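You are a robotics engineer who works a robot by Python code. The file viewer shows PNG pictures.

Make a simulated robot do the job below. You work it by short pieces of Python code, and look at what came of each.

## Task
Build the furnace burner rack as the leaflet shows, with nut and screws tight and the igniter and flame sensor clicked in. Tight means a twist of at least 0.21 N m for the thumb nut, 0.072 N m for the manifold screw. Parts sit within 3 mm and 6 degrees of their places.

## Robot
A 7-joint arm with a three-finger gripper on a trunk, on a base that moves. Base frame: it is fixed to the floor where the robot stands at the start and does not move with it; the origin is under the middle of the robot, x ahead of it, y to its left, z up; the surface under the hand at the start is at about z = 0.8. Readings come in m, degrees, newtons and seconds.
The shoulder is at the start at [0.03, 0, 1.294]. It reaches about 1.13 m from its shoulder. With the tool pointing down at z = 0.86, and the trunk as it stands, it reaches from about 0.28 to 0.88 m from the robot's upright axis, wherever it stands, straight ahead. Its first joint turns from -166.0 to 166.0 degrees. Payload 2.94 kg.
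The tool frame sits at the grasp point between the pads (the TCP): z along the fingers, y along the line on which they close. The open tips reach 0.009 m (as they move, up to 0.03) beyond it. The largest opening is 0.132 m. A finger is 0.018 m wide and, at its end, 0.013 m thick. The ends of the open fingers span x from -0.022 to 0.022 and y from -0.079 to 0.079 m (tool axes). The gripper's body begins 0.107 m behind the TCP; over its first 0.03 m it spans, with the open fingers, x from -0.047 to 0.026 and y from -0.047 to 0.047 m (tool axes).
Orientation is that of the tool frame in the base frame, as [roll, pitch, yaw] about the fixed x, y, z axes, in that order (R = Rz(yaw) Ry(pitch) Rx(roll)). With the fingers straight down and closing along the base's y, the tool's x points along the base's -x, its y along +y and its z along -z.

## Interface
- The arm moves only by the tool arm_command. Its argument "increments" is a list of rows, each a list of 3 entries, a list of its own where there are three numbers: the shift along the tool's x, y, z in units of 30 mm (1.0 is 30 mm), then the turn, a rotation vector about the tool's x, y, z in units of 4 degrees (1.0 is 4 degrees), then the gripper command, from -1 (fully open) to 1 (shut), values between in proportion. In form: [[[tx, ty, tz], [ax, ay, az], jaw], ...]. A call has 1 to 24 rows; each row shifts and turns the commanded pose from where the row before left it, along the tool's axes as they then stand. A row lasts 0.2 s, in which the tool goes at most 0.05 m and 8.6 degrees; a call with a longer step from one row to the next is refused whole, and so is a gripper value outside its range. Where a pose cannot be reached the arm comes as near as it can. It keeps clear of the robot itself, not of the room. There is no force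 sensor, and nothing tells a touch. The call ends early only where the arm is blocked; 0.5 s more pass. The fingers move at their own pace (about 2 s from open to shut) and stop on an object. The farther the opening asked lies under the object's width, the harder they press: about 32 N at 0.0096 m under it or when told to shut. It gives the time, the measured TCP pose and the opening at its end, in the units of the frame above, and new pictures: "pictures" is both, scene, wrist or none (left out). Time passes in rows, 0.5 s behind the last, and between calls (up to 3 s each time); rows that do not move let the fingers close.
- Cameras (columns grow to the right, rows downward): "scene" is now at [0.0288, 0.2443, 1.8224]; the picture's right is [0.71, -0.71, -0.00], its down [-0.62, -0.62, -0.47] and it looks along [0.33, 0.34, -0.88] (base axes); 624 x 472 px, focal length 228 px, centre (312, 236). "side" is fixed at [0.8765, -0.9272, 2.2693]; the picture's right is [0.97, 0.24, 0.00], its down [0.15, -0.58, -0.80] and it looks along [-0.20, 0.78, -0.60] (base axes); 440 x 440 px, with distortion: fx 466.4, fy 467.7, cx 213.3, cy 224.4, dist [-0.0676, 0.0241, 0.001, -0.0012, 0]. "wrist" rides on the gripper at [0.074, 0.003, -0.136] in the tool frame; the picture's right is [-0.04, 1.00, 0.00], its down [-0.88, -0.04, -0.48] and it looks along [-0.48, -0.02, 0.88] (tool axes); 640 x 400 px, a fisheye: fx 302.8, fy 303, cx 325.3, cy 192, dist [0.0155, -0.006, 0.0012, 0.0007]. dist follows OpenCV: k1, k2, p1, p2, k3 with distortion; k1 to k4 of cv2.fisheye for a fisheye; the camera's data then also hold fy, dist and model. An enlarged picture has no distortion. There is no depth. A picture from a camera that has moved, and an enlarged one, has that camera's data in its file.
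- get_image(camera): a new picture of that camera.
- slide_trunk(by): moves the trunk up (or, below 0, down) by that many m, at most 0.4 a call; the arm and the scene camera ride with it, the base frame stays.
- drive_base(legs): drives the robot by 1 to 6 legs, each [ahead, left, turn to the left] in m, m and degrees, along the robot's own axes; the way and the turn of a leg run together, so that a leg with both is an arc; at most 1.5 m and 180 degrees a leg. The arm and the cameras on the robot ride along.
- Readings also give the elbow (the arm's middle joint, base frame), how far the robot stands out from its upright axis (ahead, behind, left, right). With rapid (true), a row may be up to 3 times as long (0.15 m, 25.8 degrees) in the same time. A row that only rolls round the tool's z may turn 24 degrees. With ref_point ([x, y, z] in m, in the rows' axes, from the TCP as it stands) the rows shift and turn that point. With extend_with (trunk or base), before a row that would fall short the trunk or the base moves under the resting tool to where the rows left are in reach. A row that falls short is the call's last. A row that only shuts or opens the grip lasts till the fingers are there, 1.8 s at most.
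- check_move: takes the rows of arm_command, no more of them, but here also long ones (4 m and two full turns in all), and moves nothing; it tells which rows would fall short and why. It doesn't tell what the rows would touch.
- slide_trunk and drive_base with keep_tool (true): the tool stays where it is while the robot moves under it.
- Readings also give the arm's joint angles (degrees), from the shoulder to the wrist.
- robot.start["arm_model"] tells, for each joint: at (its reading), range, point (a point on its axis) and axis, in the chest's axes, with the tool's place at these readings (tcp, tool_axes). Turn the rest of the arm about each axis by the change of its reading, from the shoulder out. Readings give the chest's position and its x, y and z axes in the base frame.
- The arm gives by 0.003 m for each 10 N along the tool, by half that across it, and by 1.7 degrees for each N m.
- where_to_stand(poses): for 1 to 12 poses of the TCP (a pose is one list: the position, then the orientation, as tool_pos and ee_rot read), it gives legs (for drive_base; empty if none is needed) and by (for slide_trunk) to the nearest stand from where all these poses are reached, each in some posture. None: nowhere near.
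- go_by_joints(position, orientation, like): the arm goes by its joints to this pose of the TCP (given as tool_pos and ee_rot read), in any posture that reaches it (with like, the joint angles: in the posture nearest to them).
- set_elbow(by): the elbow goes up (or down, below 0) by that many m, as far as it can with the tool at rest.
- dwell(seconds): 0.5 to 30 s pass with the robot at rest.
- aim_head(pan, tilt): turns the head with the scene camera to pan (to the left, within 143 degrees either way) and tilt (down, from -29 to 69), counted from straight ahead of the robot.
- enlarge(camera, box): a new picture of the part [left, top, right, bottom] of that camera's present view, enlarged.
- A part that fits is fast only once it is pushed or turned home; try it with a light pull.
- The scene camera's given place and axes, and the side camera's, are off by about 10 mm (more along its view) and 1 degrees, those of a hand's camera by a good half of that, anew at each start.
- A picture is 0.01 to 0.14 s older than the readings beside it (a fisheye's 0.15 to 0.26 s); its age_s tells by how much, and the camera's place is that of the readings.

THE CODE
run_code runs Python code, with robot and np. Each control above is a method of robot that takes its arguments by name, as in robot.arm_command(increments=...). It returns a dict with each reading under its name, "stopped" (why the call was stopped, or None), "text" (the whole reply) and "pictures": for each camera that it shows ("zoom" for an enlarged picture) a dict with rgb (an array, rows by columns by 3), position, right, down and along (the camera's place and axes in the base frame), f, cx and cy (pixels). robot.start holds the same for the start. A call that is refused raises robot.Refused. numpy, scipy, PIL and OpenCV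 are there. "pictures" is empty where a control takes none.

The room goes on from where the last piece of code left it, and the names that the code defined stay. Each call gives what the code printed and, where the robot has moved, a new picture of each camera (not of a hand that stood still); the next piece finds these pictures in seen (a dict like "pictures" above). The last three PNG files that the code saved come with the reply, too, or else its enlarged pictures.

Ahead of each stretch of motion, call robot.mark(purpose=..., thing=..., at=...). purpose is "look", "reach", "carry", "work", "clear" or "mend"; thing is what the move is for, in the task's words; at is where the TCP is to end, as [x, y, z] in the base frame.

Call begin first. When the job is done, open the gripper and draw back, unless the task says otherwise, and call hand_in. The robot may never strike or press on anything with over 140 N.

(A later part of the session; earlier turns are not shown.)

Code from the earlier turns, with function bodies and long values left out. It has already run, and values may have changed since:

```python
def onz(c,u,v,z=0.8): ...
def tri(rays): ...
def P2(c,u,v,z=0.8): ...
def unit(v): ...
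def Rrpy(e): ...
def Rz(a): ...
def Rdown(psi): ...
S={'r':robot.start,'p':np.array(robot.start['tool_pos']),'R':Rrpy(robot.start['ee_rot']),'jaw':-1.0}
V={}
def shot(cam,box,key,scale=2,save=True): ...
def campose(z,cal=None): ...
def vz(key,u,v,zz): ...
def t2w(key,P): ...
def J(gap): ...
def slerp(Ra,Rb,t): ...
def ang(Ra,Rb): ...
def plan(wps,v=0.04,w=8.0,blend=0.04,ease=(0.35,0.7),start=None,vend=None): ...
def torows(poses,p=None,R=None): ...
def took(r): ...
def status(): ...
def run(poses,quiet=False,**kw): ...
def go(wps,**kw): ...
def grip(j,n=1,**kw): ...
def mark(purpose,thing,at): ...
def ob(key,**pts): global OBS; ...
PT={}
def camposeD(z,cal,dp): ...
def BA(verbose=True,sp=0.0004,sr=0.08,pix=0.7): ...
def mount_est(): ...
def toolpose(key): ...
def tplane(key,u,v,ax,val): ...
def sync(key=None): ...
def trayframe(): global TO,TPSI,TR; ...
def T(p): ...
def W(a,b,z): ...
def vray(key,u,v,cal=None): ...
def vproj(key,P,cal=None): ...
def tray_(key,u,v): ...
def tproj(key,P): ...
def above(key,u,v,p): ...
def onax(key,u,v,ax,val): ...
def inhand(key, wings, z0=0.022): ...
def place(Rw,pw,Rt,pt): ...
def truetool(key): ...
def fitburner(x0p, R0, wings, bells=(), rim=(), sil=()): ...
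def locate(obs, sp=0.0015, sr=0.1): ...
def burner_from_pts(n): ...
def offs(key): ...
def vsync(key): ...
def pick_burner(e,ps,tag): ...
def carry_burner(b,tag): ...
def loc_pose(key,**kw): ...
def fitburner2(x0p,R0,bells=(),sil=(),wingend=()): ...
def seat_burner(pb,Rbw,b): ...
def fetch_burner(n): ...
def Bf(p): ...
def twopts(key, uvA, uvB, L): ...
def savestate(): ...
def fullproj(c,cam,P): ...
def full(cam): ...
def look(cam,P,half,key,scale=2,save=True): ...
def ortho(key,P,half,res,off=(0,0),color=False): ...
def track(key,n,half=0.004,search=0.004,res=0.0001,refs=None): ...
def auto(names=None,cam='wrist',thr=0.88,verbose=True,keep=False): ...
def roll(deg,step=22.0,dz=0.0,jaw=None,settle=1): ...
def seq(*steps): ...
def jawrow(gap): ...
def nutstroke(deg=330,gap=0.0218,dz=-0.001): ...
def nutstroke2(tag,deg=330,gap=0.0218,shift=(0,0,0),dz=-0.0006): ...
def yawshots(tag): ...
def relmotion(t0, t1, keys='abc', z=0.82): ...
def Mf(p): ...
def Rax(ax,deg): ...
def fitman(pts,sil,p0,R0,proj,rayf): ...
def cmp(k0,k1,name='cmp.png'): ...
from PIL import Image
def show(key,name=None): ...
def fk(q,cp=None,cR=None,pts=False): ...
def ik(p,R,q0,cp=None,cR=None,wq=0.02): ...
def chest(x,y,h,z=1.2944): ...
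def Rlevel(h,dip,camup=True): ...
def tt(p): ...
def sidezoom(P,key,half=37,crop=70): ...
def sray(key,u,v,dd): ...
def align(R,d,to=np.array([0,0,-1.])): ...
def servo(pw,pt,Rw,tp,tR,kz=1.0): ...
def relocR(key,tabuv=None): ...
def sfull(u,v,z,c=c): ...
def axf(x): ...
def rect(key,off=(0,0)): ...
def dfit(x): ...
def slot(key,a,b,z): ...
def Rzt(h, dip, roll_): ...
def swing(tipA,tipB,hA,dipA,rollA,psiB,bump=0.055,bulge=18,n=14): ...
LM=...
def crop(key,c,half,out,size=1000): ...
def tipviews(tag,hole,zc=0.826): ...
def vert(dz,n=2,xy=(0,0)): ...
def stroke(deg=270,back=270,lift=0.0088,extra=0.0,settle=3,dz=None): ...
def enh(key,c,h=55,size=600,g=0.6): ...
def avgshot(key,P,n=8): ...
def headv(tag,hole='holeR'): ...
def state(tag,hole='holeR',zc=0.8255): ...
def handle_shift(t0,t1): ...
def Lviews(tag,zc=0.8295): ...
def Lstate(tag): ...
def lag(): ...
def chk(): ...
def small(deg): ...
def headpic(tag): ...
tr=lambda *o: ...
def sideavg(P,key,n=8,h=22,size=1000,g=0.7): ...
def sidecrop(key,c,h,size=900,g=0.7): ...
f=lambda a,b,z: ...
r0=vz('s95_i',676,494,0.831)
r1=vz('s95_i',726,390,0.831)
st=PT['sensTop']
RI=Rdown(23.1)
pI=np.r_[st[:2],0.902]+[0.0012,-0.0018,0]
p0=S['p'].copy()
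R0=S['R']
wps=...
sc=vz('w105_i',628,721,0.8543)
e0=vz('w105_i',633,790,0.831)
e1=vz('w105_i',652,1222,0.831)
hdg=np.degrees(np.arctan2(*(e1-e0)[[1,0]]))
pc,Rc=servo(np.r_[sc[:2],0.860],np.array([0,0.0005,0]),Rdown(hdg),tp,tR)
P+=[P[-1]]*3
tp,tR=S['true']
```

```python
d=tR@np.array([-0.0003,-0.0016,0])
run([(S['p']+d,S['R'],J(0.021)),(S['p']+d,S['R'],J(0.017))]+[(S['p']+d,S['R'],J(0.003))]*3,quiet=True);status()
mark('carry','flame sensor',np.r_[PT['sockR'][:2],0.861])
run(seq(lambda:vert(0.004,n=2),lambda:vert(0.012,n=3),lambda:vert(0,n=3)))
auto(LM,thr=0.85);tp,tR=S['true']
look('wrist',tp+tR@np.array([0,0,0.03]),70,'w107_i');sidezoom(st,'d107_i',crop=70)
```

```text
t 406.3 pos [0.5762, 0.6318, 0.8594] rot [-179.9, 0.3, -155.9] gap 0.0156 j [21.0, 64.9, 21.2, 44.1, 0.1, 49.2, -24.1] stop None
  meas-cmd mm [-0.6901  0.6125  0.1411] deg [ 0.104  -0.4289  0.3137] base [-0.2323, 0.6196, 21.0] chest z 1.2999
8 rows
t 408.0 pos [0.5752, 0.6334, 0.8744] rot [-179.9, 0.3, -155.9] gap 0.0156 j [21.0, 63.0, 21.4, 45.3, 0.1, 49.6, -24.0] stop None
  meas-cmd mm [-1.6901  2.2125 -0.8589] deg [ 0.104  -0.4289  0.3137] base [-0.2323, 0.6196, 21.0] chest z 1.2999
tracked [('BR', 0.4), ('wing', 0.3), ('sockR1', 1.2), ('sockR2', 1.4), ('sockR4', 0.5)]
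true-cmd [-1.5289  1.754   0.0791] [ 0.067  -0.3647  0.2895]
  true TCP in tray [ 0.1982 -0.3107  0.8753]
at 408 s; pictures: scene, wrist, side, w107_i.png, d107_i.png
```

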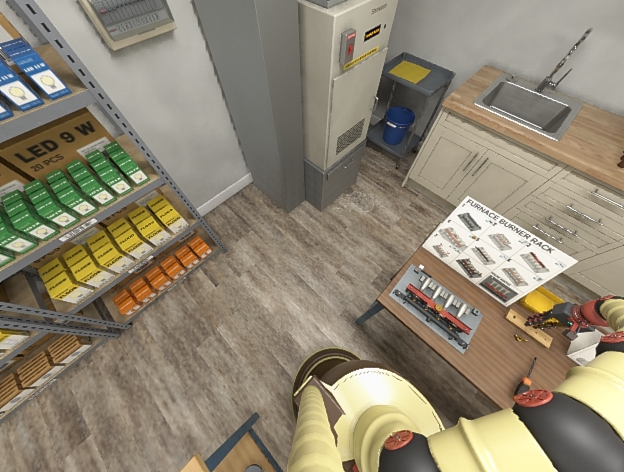

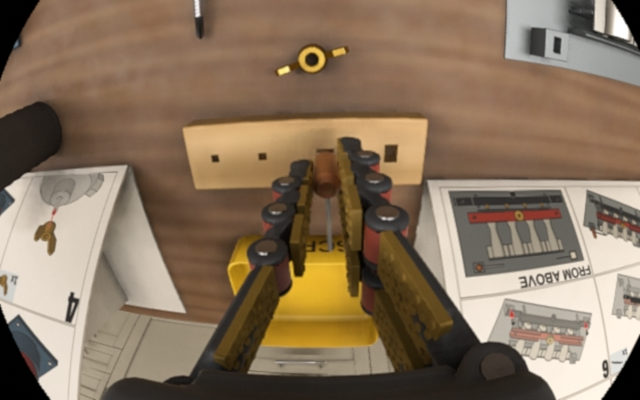

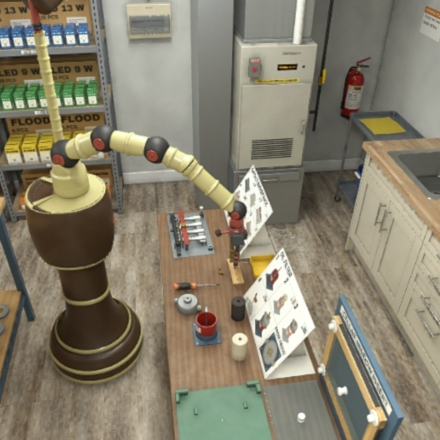

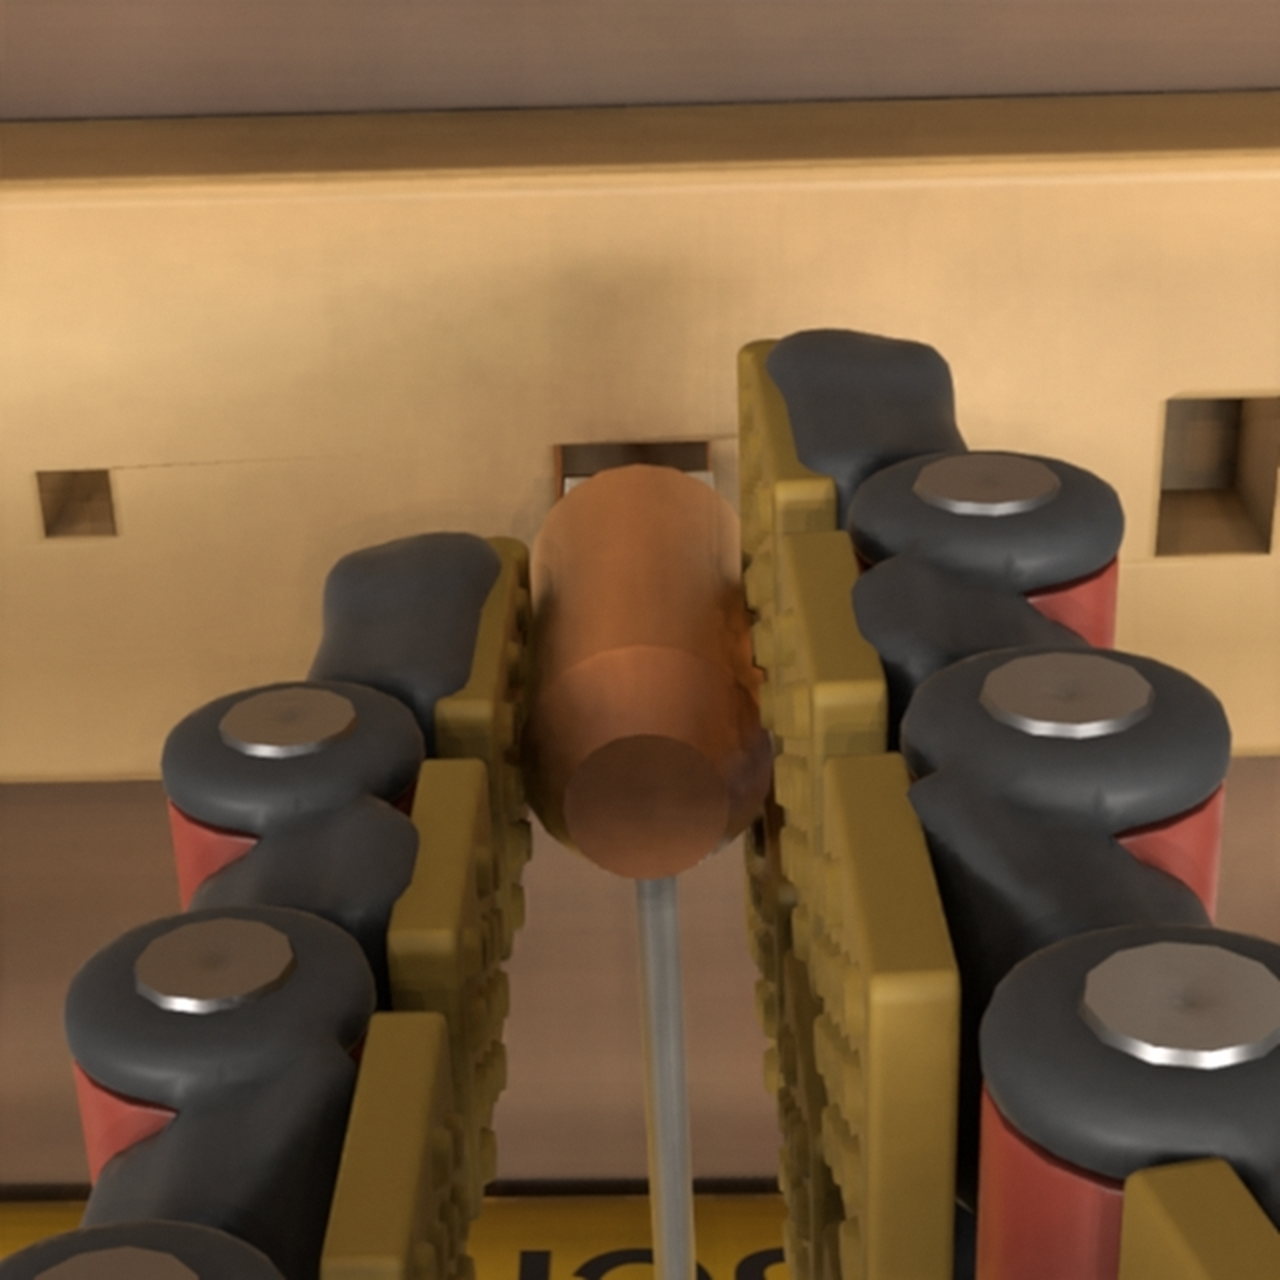

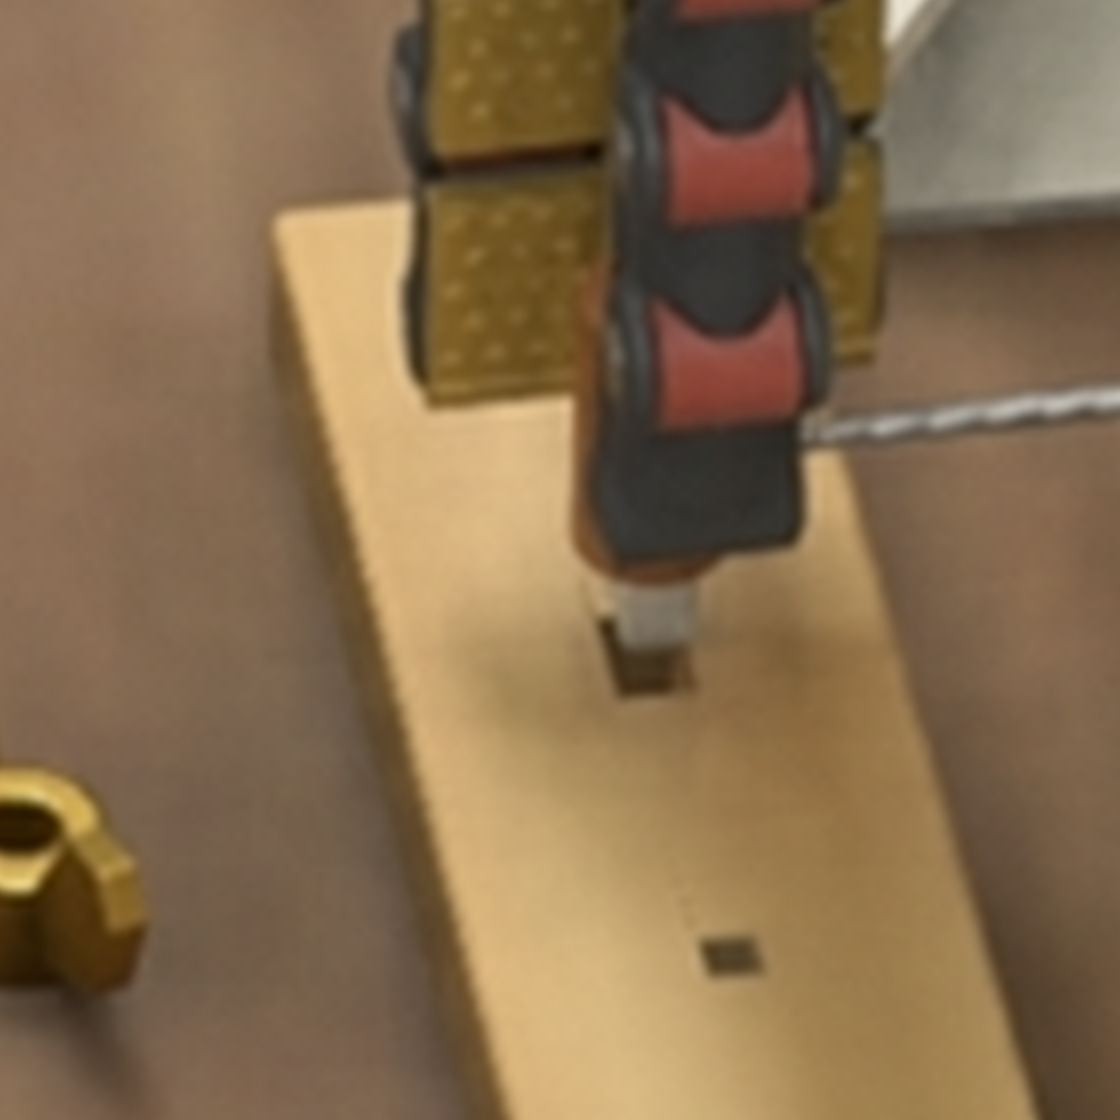

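```python
print([ (k,np.round(T(PT[k]),4)) for k in ('tA','tB','tC','tD','tE','fA','fB')])
a0=tplane('w107_i',656,885,2,0.029);a1=tplane('w107_i',673,1275,2,0.029);dr=np.degrees(np.arctan2(a1[1]-a0[1],-(a1[0]-a0[0])));print(a0,a1,'rod vs hand',dr)
RS=Rdown(TPSI+90-dr);sr=np.mean([PT['sockR%d'%i] for i in (1,2,3,4)],0);print(sr,PT['sockR'])
pS=np.r_[sr[:2],0.8845]+[0.0018,-0.0005,0]
p0=S['p'].copy();R0=S['R']
wps=[(p0+[0,0,0.038],R0,None),(pS+[0,0,0.028],RS,None),(pS,RS,None)]
P=plan(wps,v=0.028,w=8.3,blend=0.018,ease=(0.4,0.7));P+=[P[-1]]*4
for a,A,jj in P: print(np.round(T(a),3),np.round(T(a+A@np.array([-0.062,0,0.03])),3))
print(robot.check_move(increments=torows(P[1::2]))['text'][:300])
run(P)
auto(LM,thr=0.85);tp,tR=S['true']
look('wrist',sr+[0,0,0.005],54,'w108_s');look('scene',sr,52,'s108_s');sidezoom(sr+[0,0,0.03],'d108_s',crop=70)
```

```text
[('tA', array([0.0804, 0.0121, 0.8279])), ('tB', array([ 0.0806, -0.0124,  0.8278])), ('tC', array([ 0.0805, -0.0436,  0.828 ])), ('tD', array([ 0.0806, -0.0682,  0.828 ])), ('tE', array([0.0804, 0.0435, 0.8279])), ('fA', array([-0.0012, -0.0436,  0.828 ])), ('fB', array([-0.0012, -0.0681,  0.8279]))]
[-0.0181  0.0009  0.029 ] [-0.053   0.0011  0.029 ] rod vs hand 0.37710322530078905
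[0.4266 0.7522 0.8196] [0.4267 0.7522 0.8199]
[ 0.199 -0.313  0.886] [ 0.261 -0.314  0.856]
[ 0.198 -0.311  0.904] [ 0.26  -0.312  0.874]
[ 0.191 -0.297  0.913] [ 0.252 -0.289  0.883]
[ 0.184 -0.282  0.913] [ 0.243 -0.266  0.883]
[ 0.176 -0.267  0.913] [ 0.233 -0.242  0.883]
[ 0.169 -0.252  0.913] [ 0.222 -0.22   0.883]
[ 0.162 -0.237  0.913] [ 0.21  -0.198  0.883]
[ 0.154 -0.222  0.913] [ 0.197 -0.177  0.883]
[ 0.147 -0.207  0.913] [ 0.183 -0.156  0.883]
[ 0.14  -0.192  0.913] [ 0.168 -0.137  0.883]
[ 0.133 -0.177  0.913] [ 0.153 -0.118  0.883]
[ 0.125 -0.162  0.913] [ 0.138 -0.101  0.883]
[ 0.118 -0.147  0.91 ] [ 0.122 -0.085  0.88 ]
[ 0.115 -0.141  0.895] [ 0.116 -0.079  0.865]
[ 0.115 -0.141  0.884] [ 0.116 -0.079  0.854]
[ 0.115 -0.141  0.884] [ 0.116 -0.079  0.854]
[ 0.115 -0.141  0.884] [ 0.116 -0.079  0.854]
[ 0.115 -0.141  0.884] [ 0.116 -0.079  0.854]
[ 0.115 -0.141  0.884] [ 0.116 -0.079  0.854]
every row is in reach
19 rows
t 412.5 pos [0.4269, 0.7523, 0.8839] rot [-179.8, 0.1, -65.2] gap 0.0156 j [10.2, 41.1, 35.7, 70.1, 0.4, 32.7, -104.2] stop None
  meas-cmd mm [-1.4803  0.5844 -0.6   ] deg [ 0.1744 -0.1399  0.1825] base [-0.2323, 0.6196, 21.0] chest z 1.2991
tracked [('FR', 0.9), ('BL', 0.2), ('BR', 0.9)]
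true-cmd [-1.1527  2.3686 -1.2906] [ 0.1764 -0.1448  0.1725]
  true TCP in tray [ 0.1151 -0.1383  0.8832]
at 413 s; pictures: scene, wrist, side, w108_s.png, s108_s.png, d108_s.png
```

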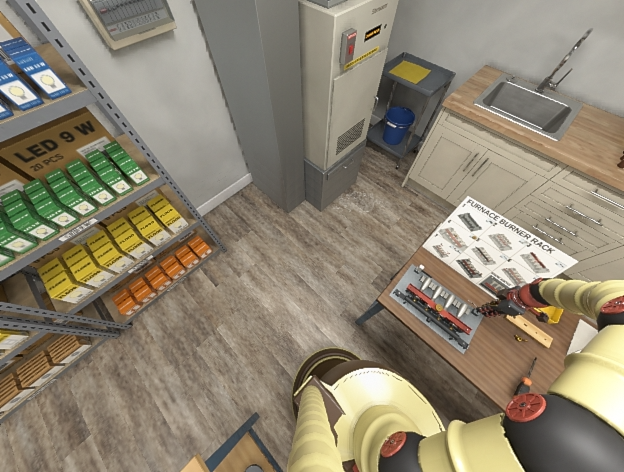

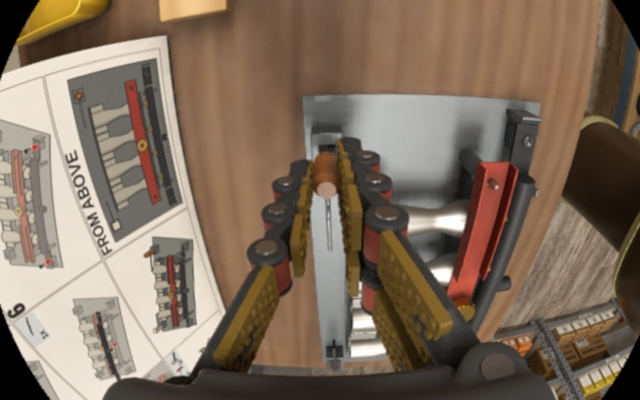

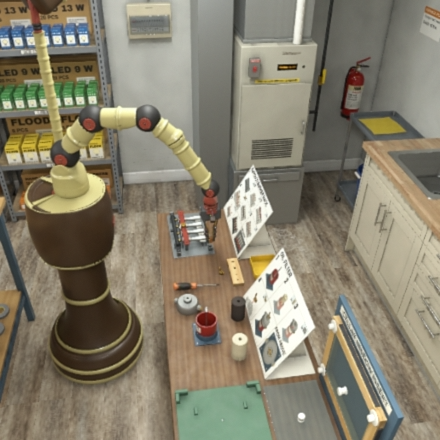

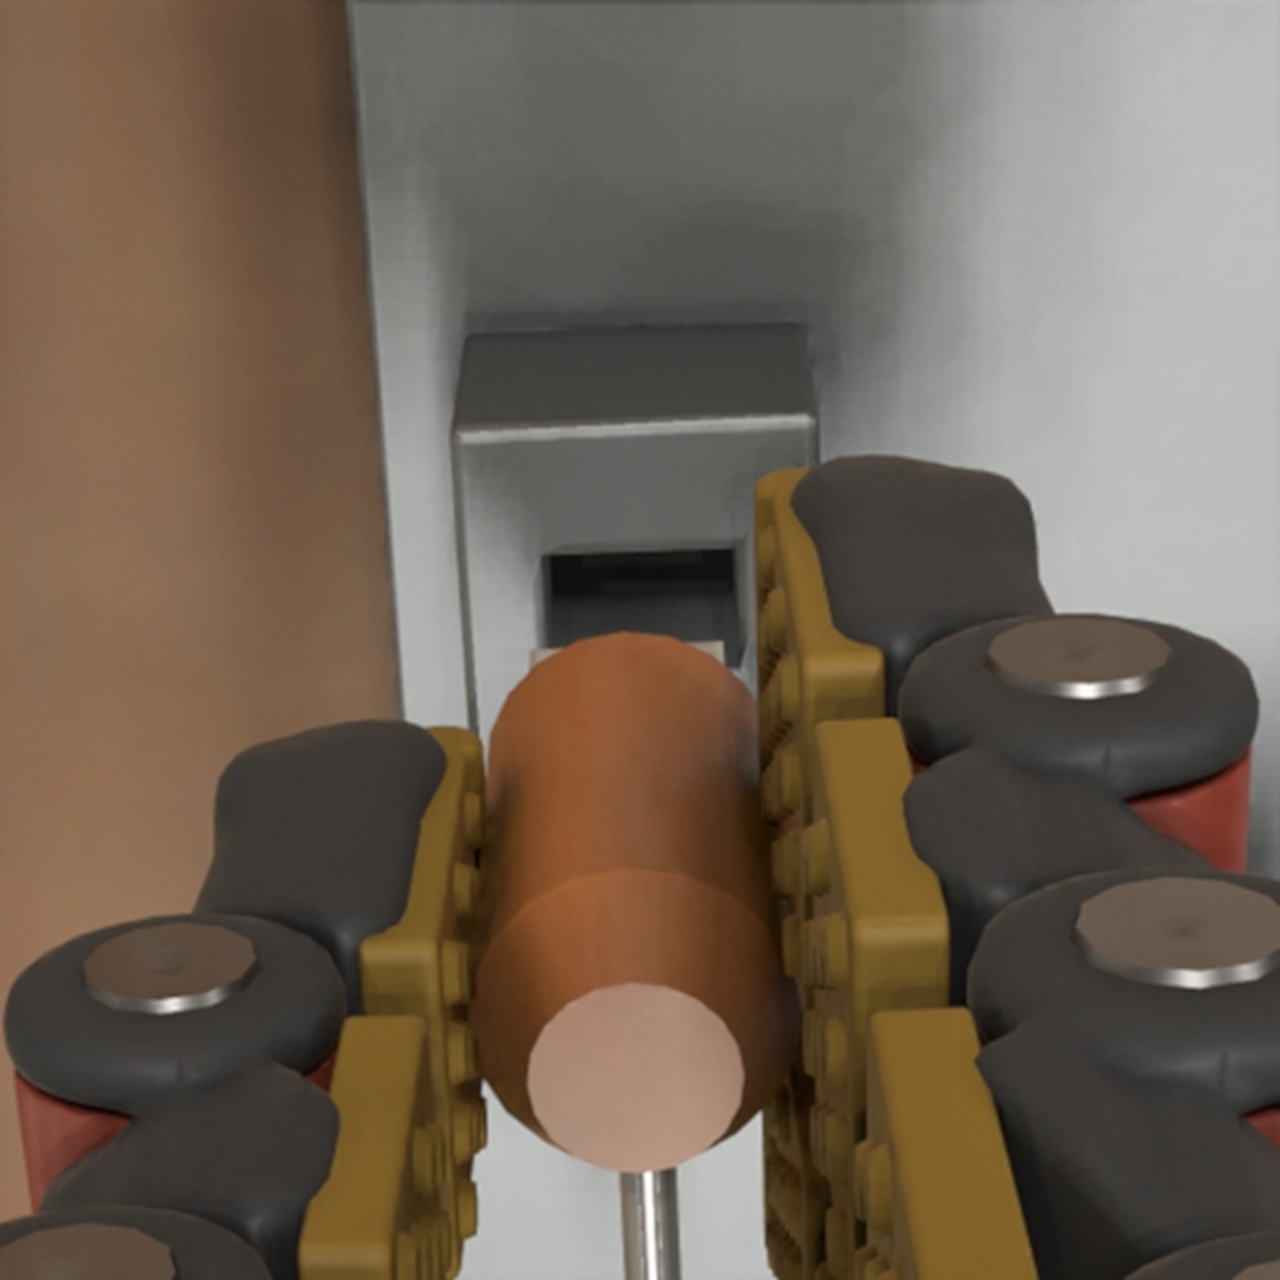

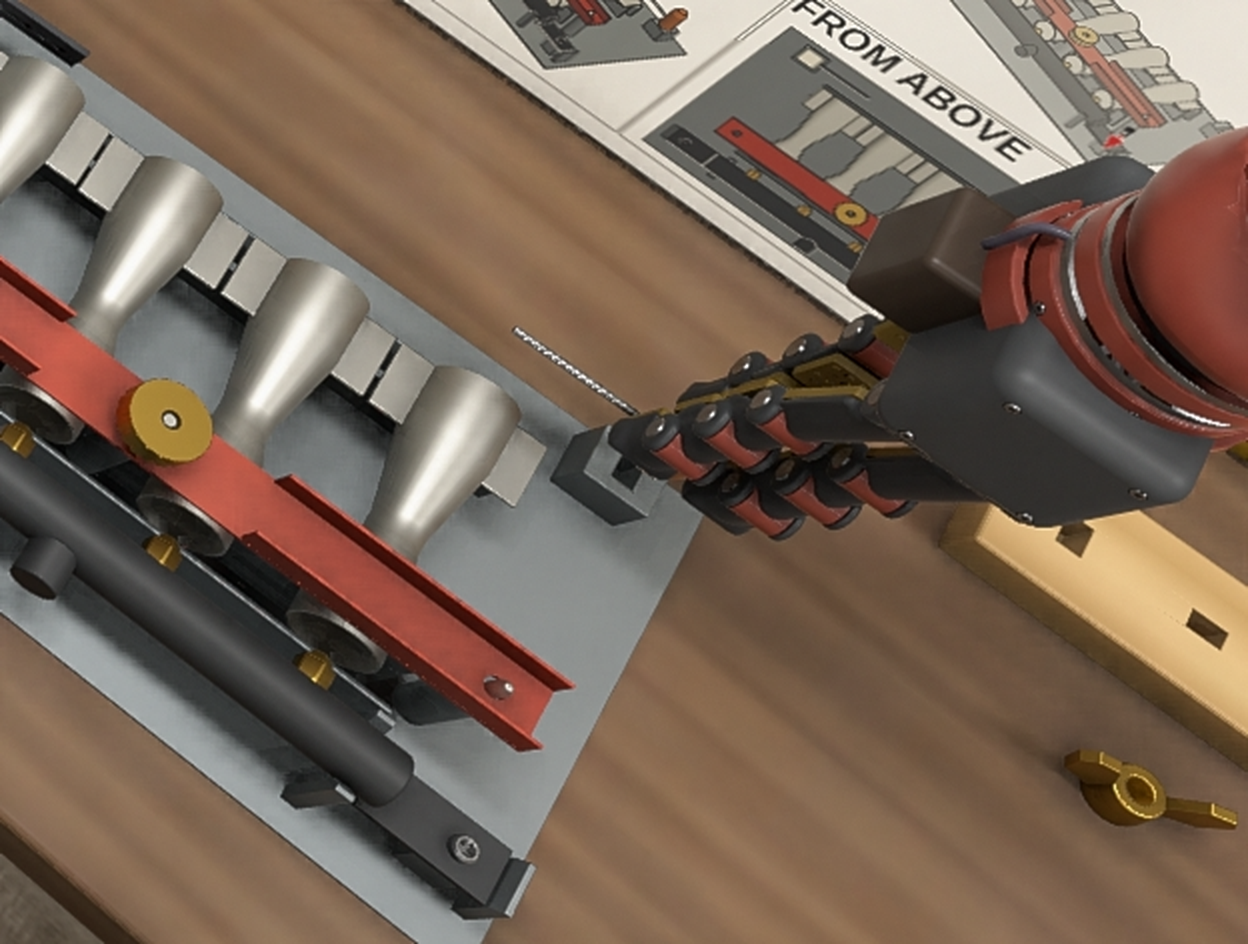

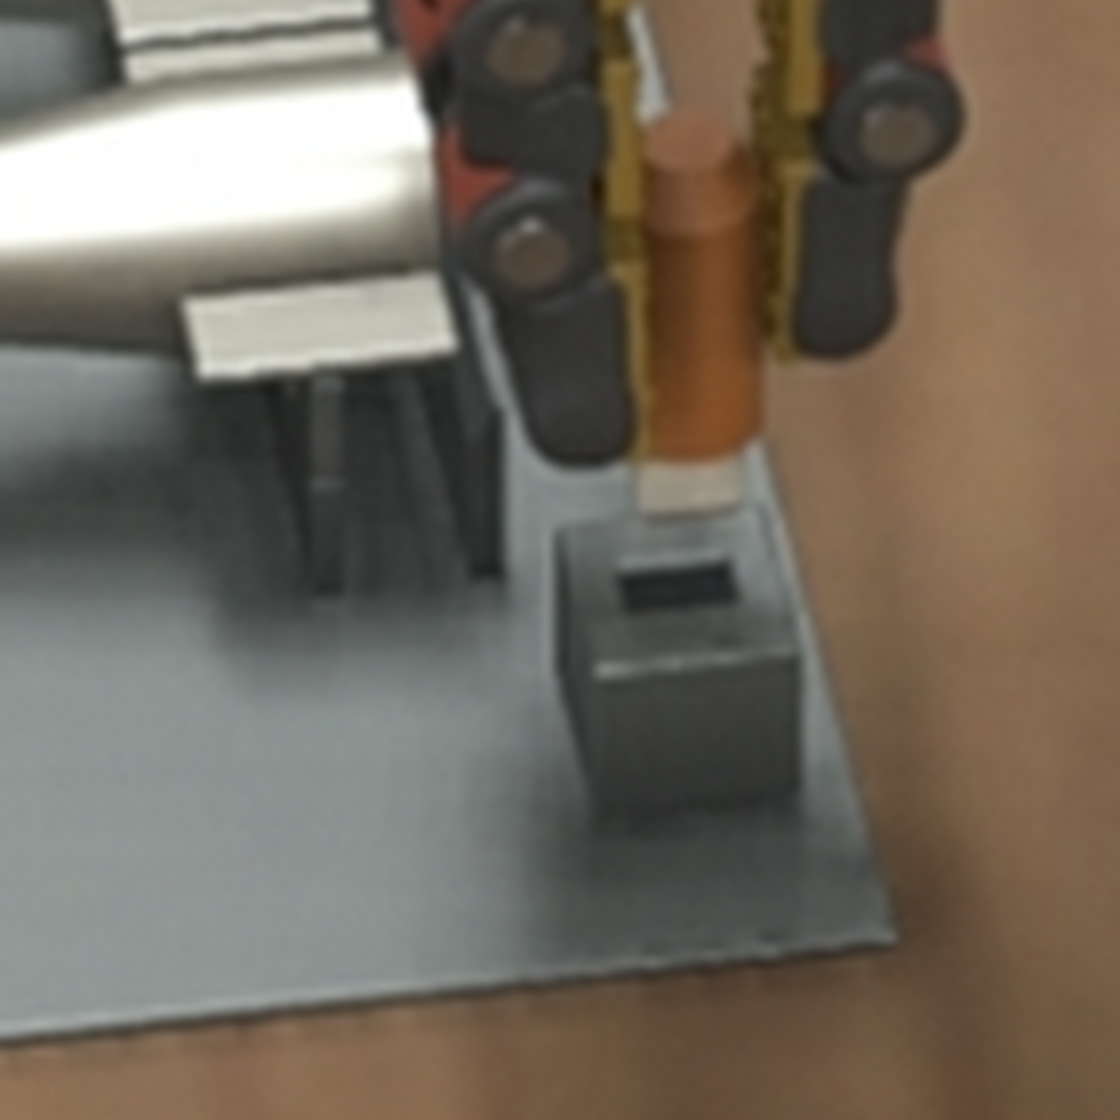

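```python
zs=tt(sr)[2];print(zs)
for n,u,z in (('peg',(531,649),0.0524),('peg',(724,641),0.0524),('hole',(542,555),zs+0.0007),('hole',(736,548),zs+0.0007),('blk',(454,437),zs),('blk',(816,421),zs),('top',(636,1078),0.0061)):
    print(n,np.round(tplane('w108_s',*u,2,z),4))
print([np.round(tt(PT[k]),4) for k in ('sockR','sockR1','sockR2','sockR3','sockR4')])
```

```text
0.06362565431498328
peg [ 0.0037 -0.005   0.0524]
peg [0.0038 0.0061 0.0524]
hole [ 0.0051 -0.0045  0.0643]
hole [0.0051 0.0072 0.0643]
blk [ 0.0128 -0.0093  0.0636]
blk [0.013  0.012  0.0636]
top [0.0006 0.0007 0.0061]
[array([0.0016, 0.0015, 0.0633]), array([ 0.0131, -0.0091,  0.0637]), array([0.0131, 0.0121, 0.0635]), array([-0.0101,  0.0123,  0.0635]), array([-0.0101, -0.009 ,  0.0638])]
at 413 s; pictures: none, as the robot has not moved
```

```python
d=tR@np.array([0.0009,0.0008,0])
run(seq(lambda:vert(-0.0035,n=1,xy=d[:2]),lambda:vert(-0.005,n=2),lambda:vert(0,n=3)))
auto(LM,thr=0.85);tp,tR=S['true']
look('wrist',sr+[0,0,0.005],54,'w109_s');print(tt(sr))
```

```text
6 rows
t 413.8 pos [0.4267, 0.7504, 0.8751] rot [-179.8, 0.1, -65.2] gap 0.0156 j [10.3, 41.8, 35.9, 69.8, 0.4, 32.0, -104.3] stop None
  meas-cmd mm [-1.3314 -0.1631 -0.9   ] deg [ 0.1744 -0.1399  0.1825] base [-0.2323, 0.6196, 21.0] chest z 1.2991
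tracked [('FR', 0.6), ('BL', 0.2), ('BR', 0.6)]
true-cmd [-1.8209  1.483  -1.2287] [ 0.1442 -0.2978  0.2017]
  true TCP in tray [ 0.1133 -0.1397  0.8748]
[ 0.     -0.0001  0.0552]
at 414 s; pictures: scene, wrist, side, w109_s.png
```

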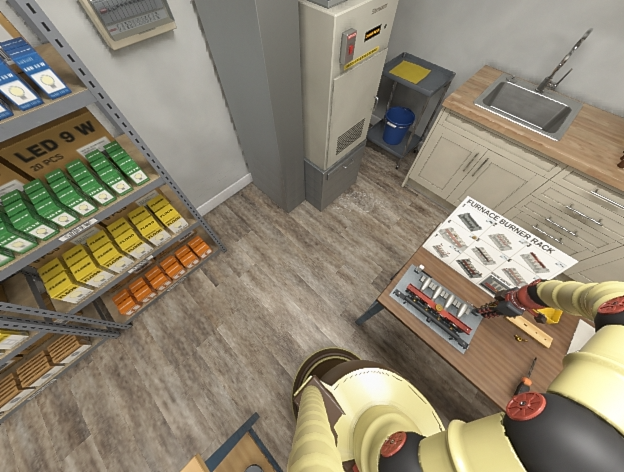

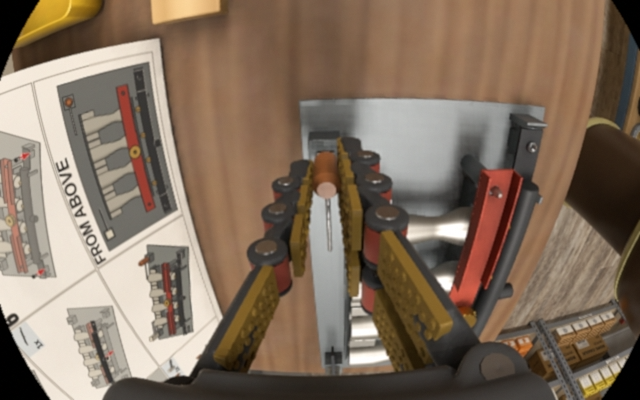

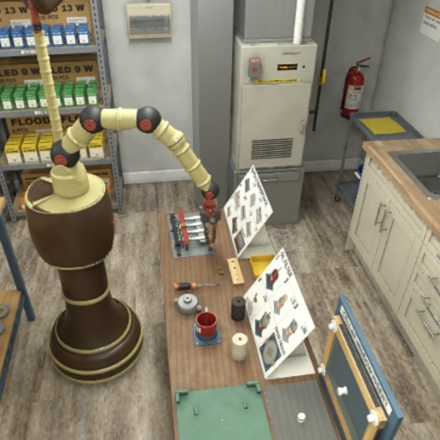

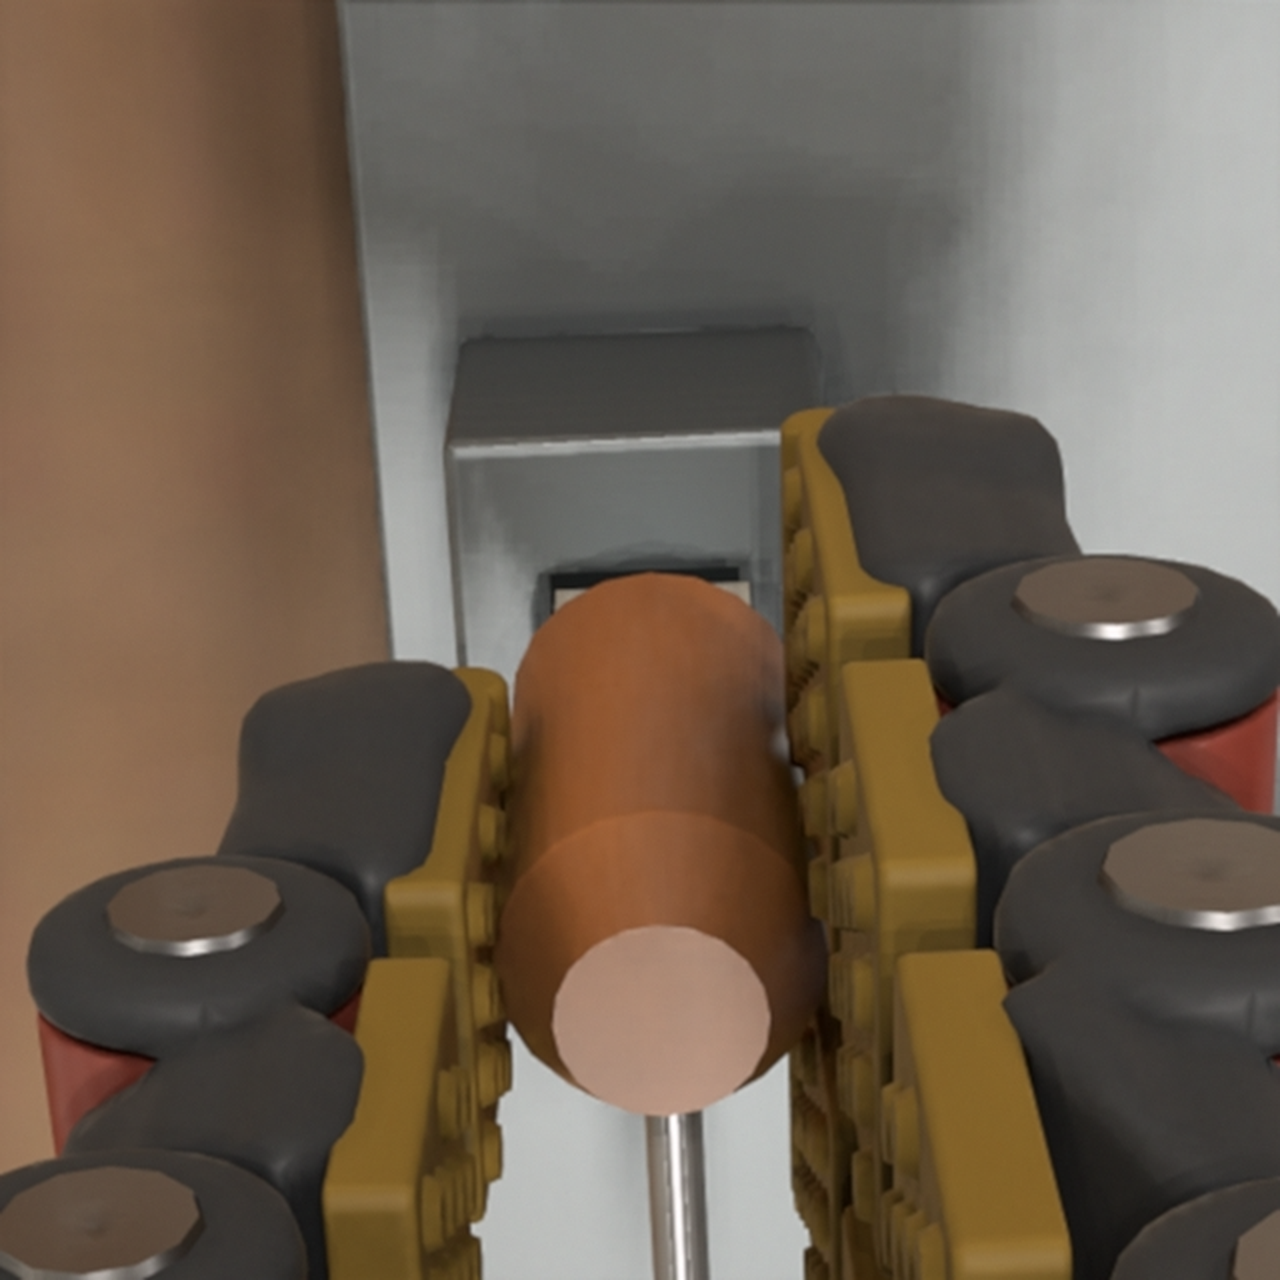

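```python
d=tR@np.array([-0.0004,-0.0005,0])
run(seq(lambda:vert(-0.001,n=1,xy=d[:2]),lambda:vert(-0.007,n=3),lambda:vert(0,n=3)))
auto(LM,thr=0.85);tp,tR=S['true']
look('wrist',sr+[0,0,0.008],54,'w110_s');sidezoom(sr+[0,0,0.03],'d110_s',crop=70);print(tt(sr))
```

```text
7 rows
t 415.3 pos [0.4269, 0.7521, 0.8682] rot [-179.8, 0.1, -65.2] gap 0.0156 j [10.2, 42.7, 35.9, 69.2, 0.4, 31.6, -104.2] stop None
  meas-cmd mm [-1.4173  0.9639  0.2   ] deg [ 0.1744 -0.1399  0.1825] base [-0.2323, 0.6196, 21.0] chest z 1.2991
tracked [('FR', 0.3), ('BL', 0.3), ('BR', 0.7)]
true-cmd [-1.5835  1.7097 -0.9202] [ 0.1584 -0.3335  0.1958]
  true TCP in tray [ 0.1141 -0.1392  0.8671]
[0.0005 0.0007 0.0475]
at 415 s; pictures: scene, wrist, side, w110_s.png, d110_s.png
```

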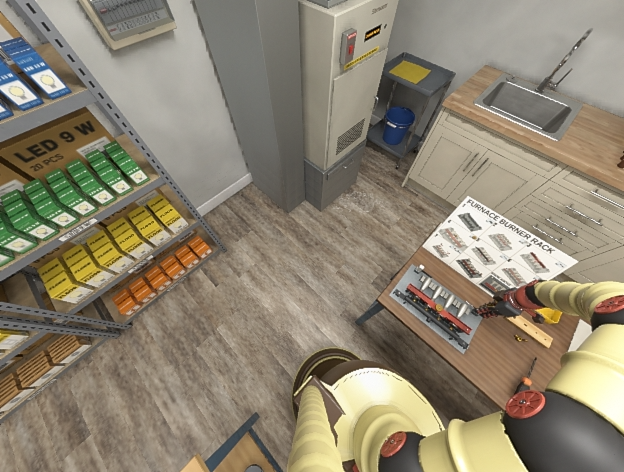

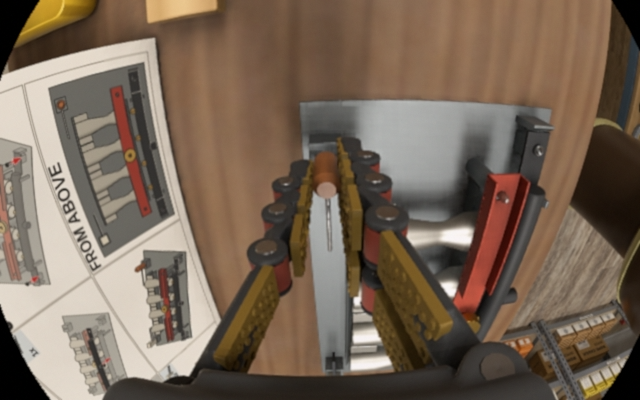

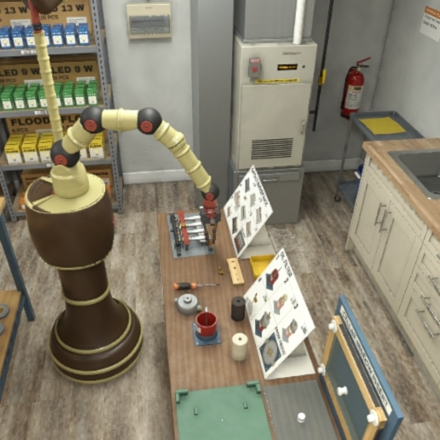

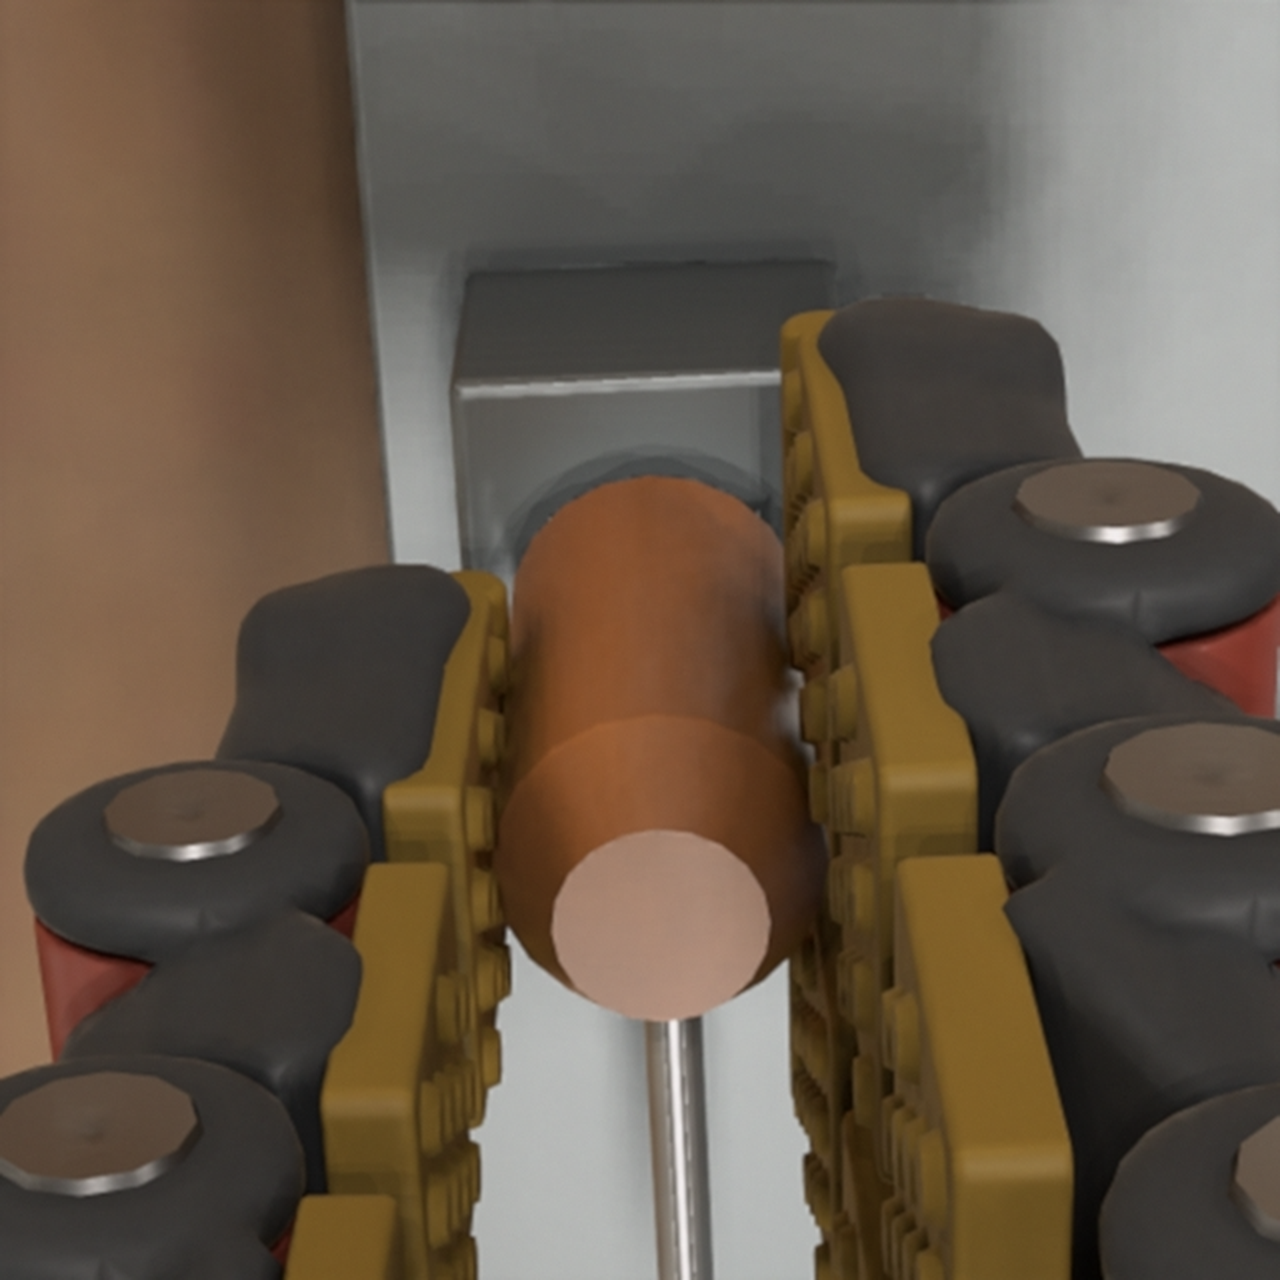

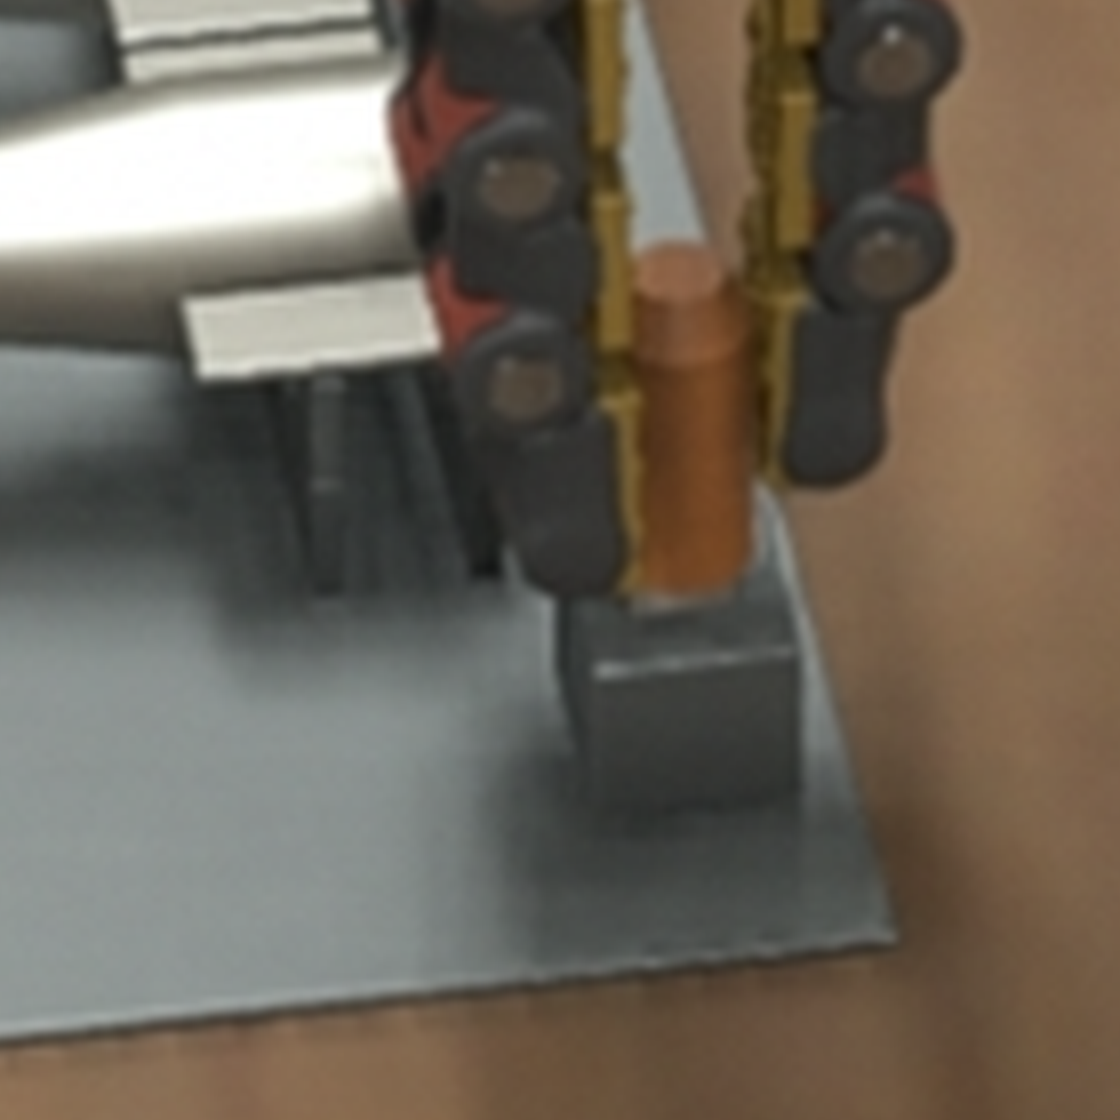

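```python
mark('work','flame sensor',S['p']+[0,0,-0.0065])
run(seq(lambda:vert(-0.0145,n=6),lambda:vert(0,n=3)))
auto(LM,thr=0.85);tp,tR=S['true']
look('wrist',sr+[0,0,0.012],54,'w111_s');sideavg(sr+[0,0,0.03],'dD');o=np.array(V['d110_s']['off'])
Image.fromarray(sidecrop('dD',o+[690,520],300)).save('cmp.png')
```

```text
9 rows
t 417.2 pos [0.4257, 0.7529, 0.8609] rot [179.9, 0.0, -65.3] gap 0.0156 j [10.2, 44.3, 35.5, 67.9, 0.3, 32.2, -104.1] stop None
  meas-cmd mm [-2.6173  1.7639  7.4   ] deg [-0.0417  0.0909  0.0827] base [-0.2323, 0.6196, 21.0] chest z 1.2989
tracked [('FR', 1.0), ('BR', 0.8)]
true-cmd [-1.1081  2.1302  7.9231] [0.048  0.0175 0.1404]
  true TCP in tray [ 0.1147 -0.139   0.8614]
at 417 s; pictures: scene, wrist, side, w111_s.png, cmp.png
```

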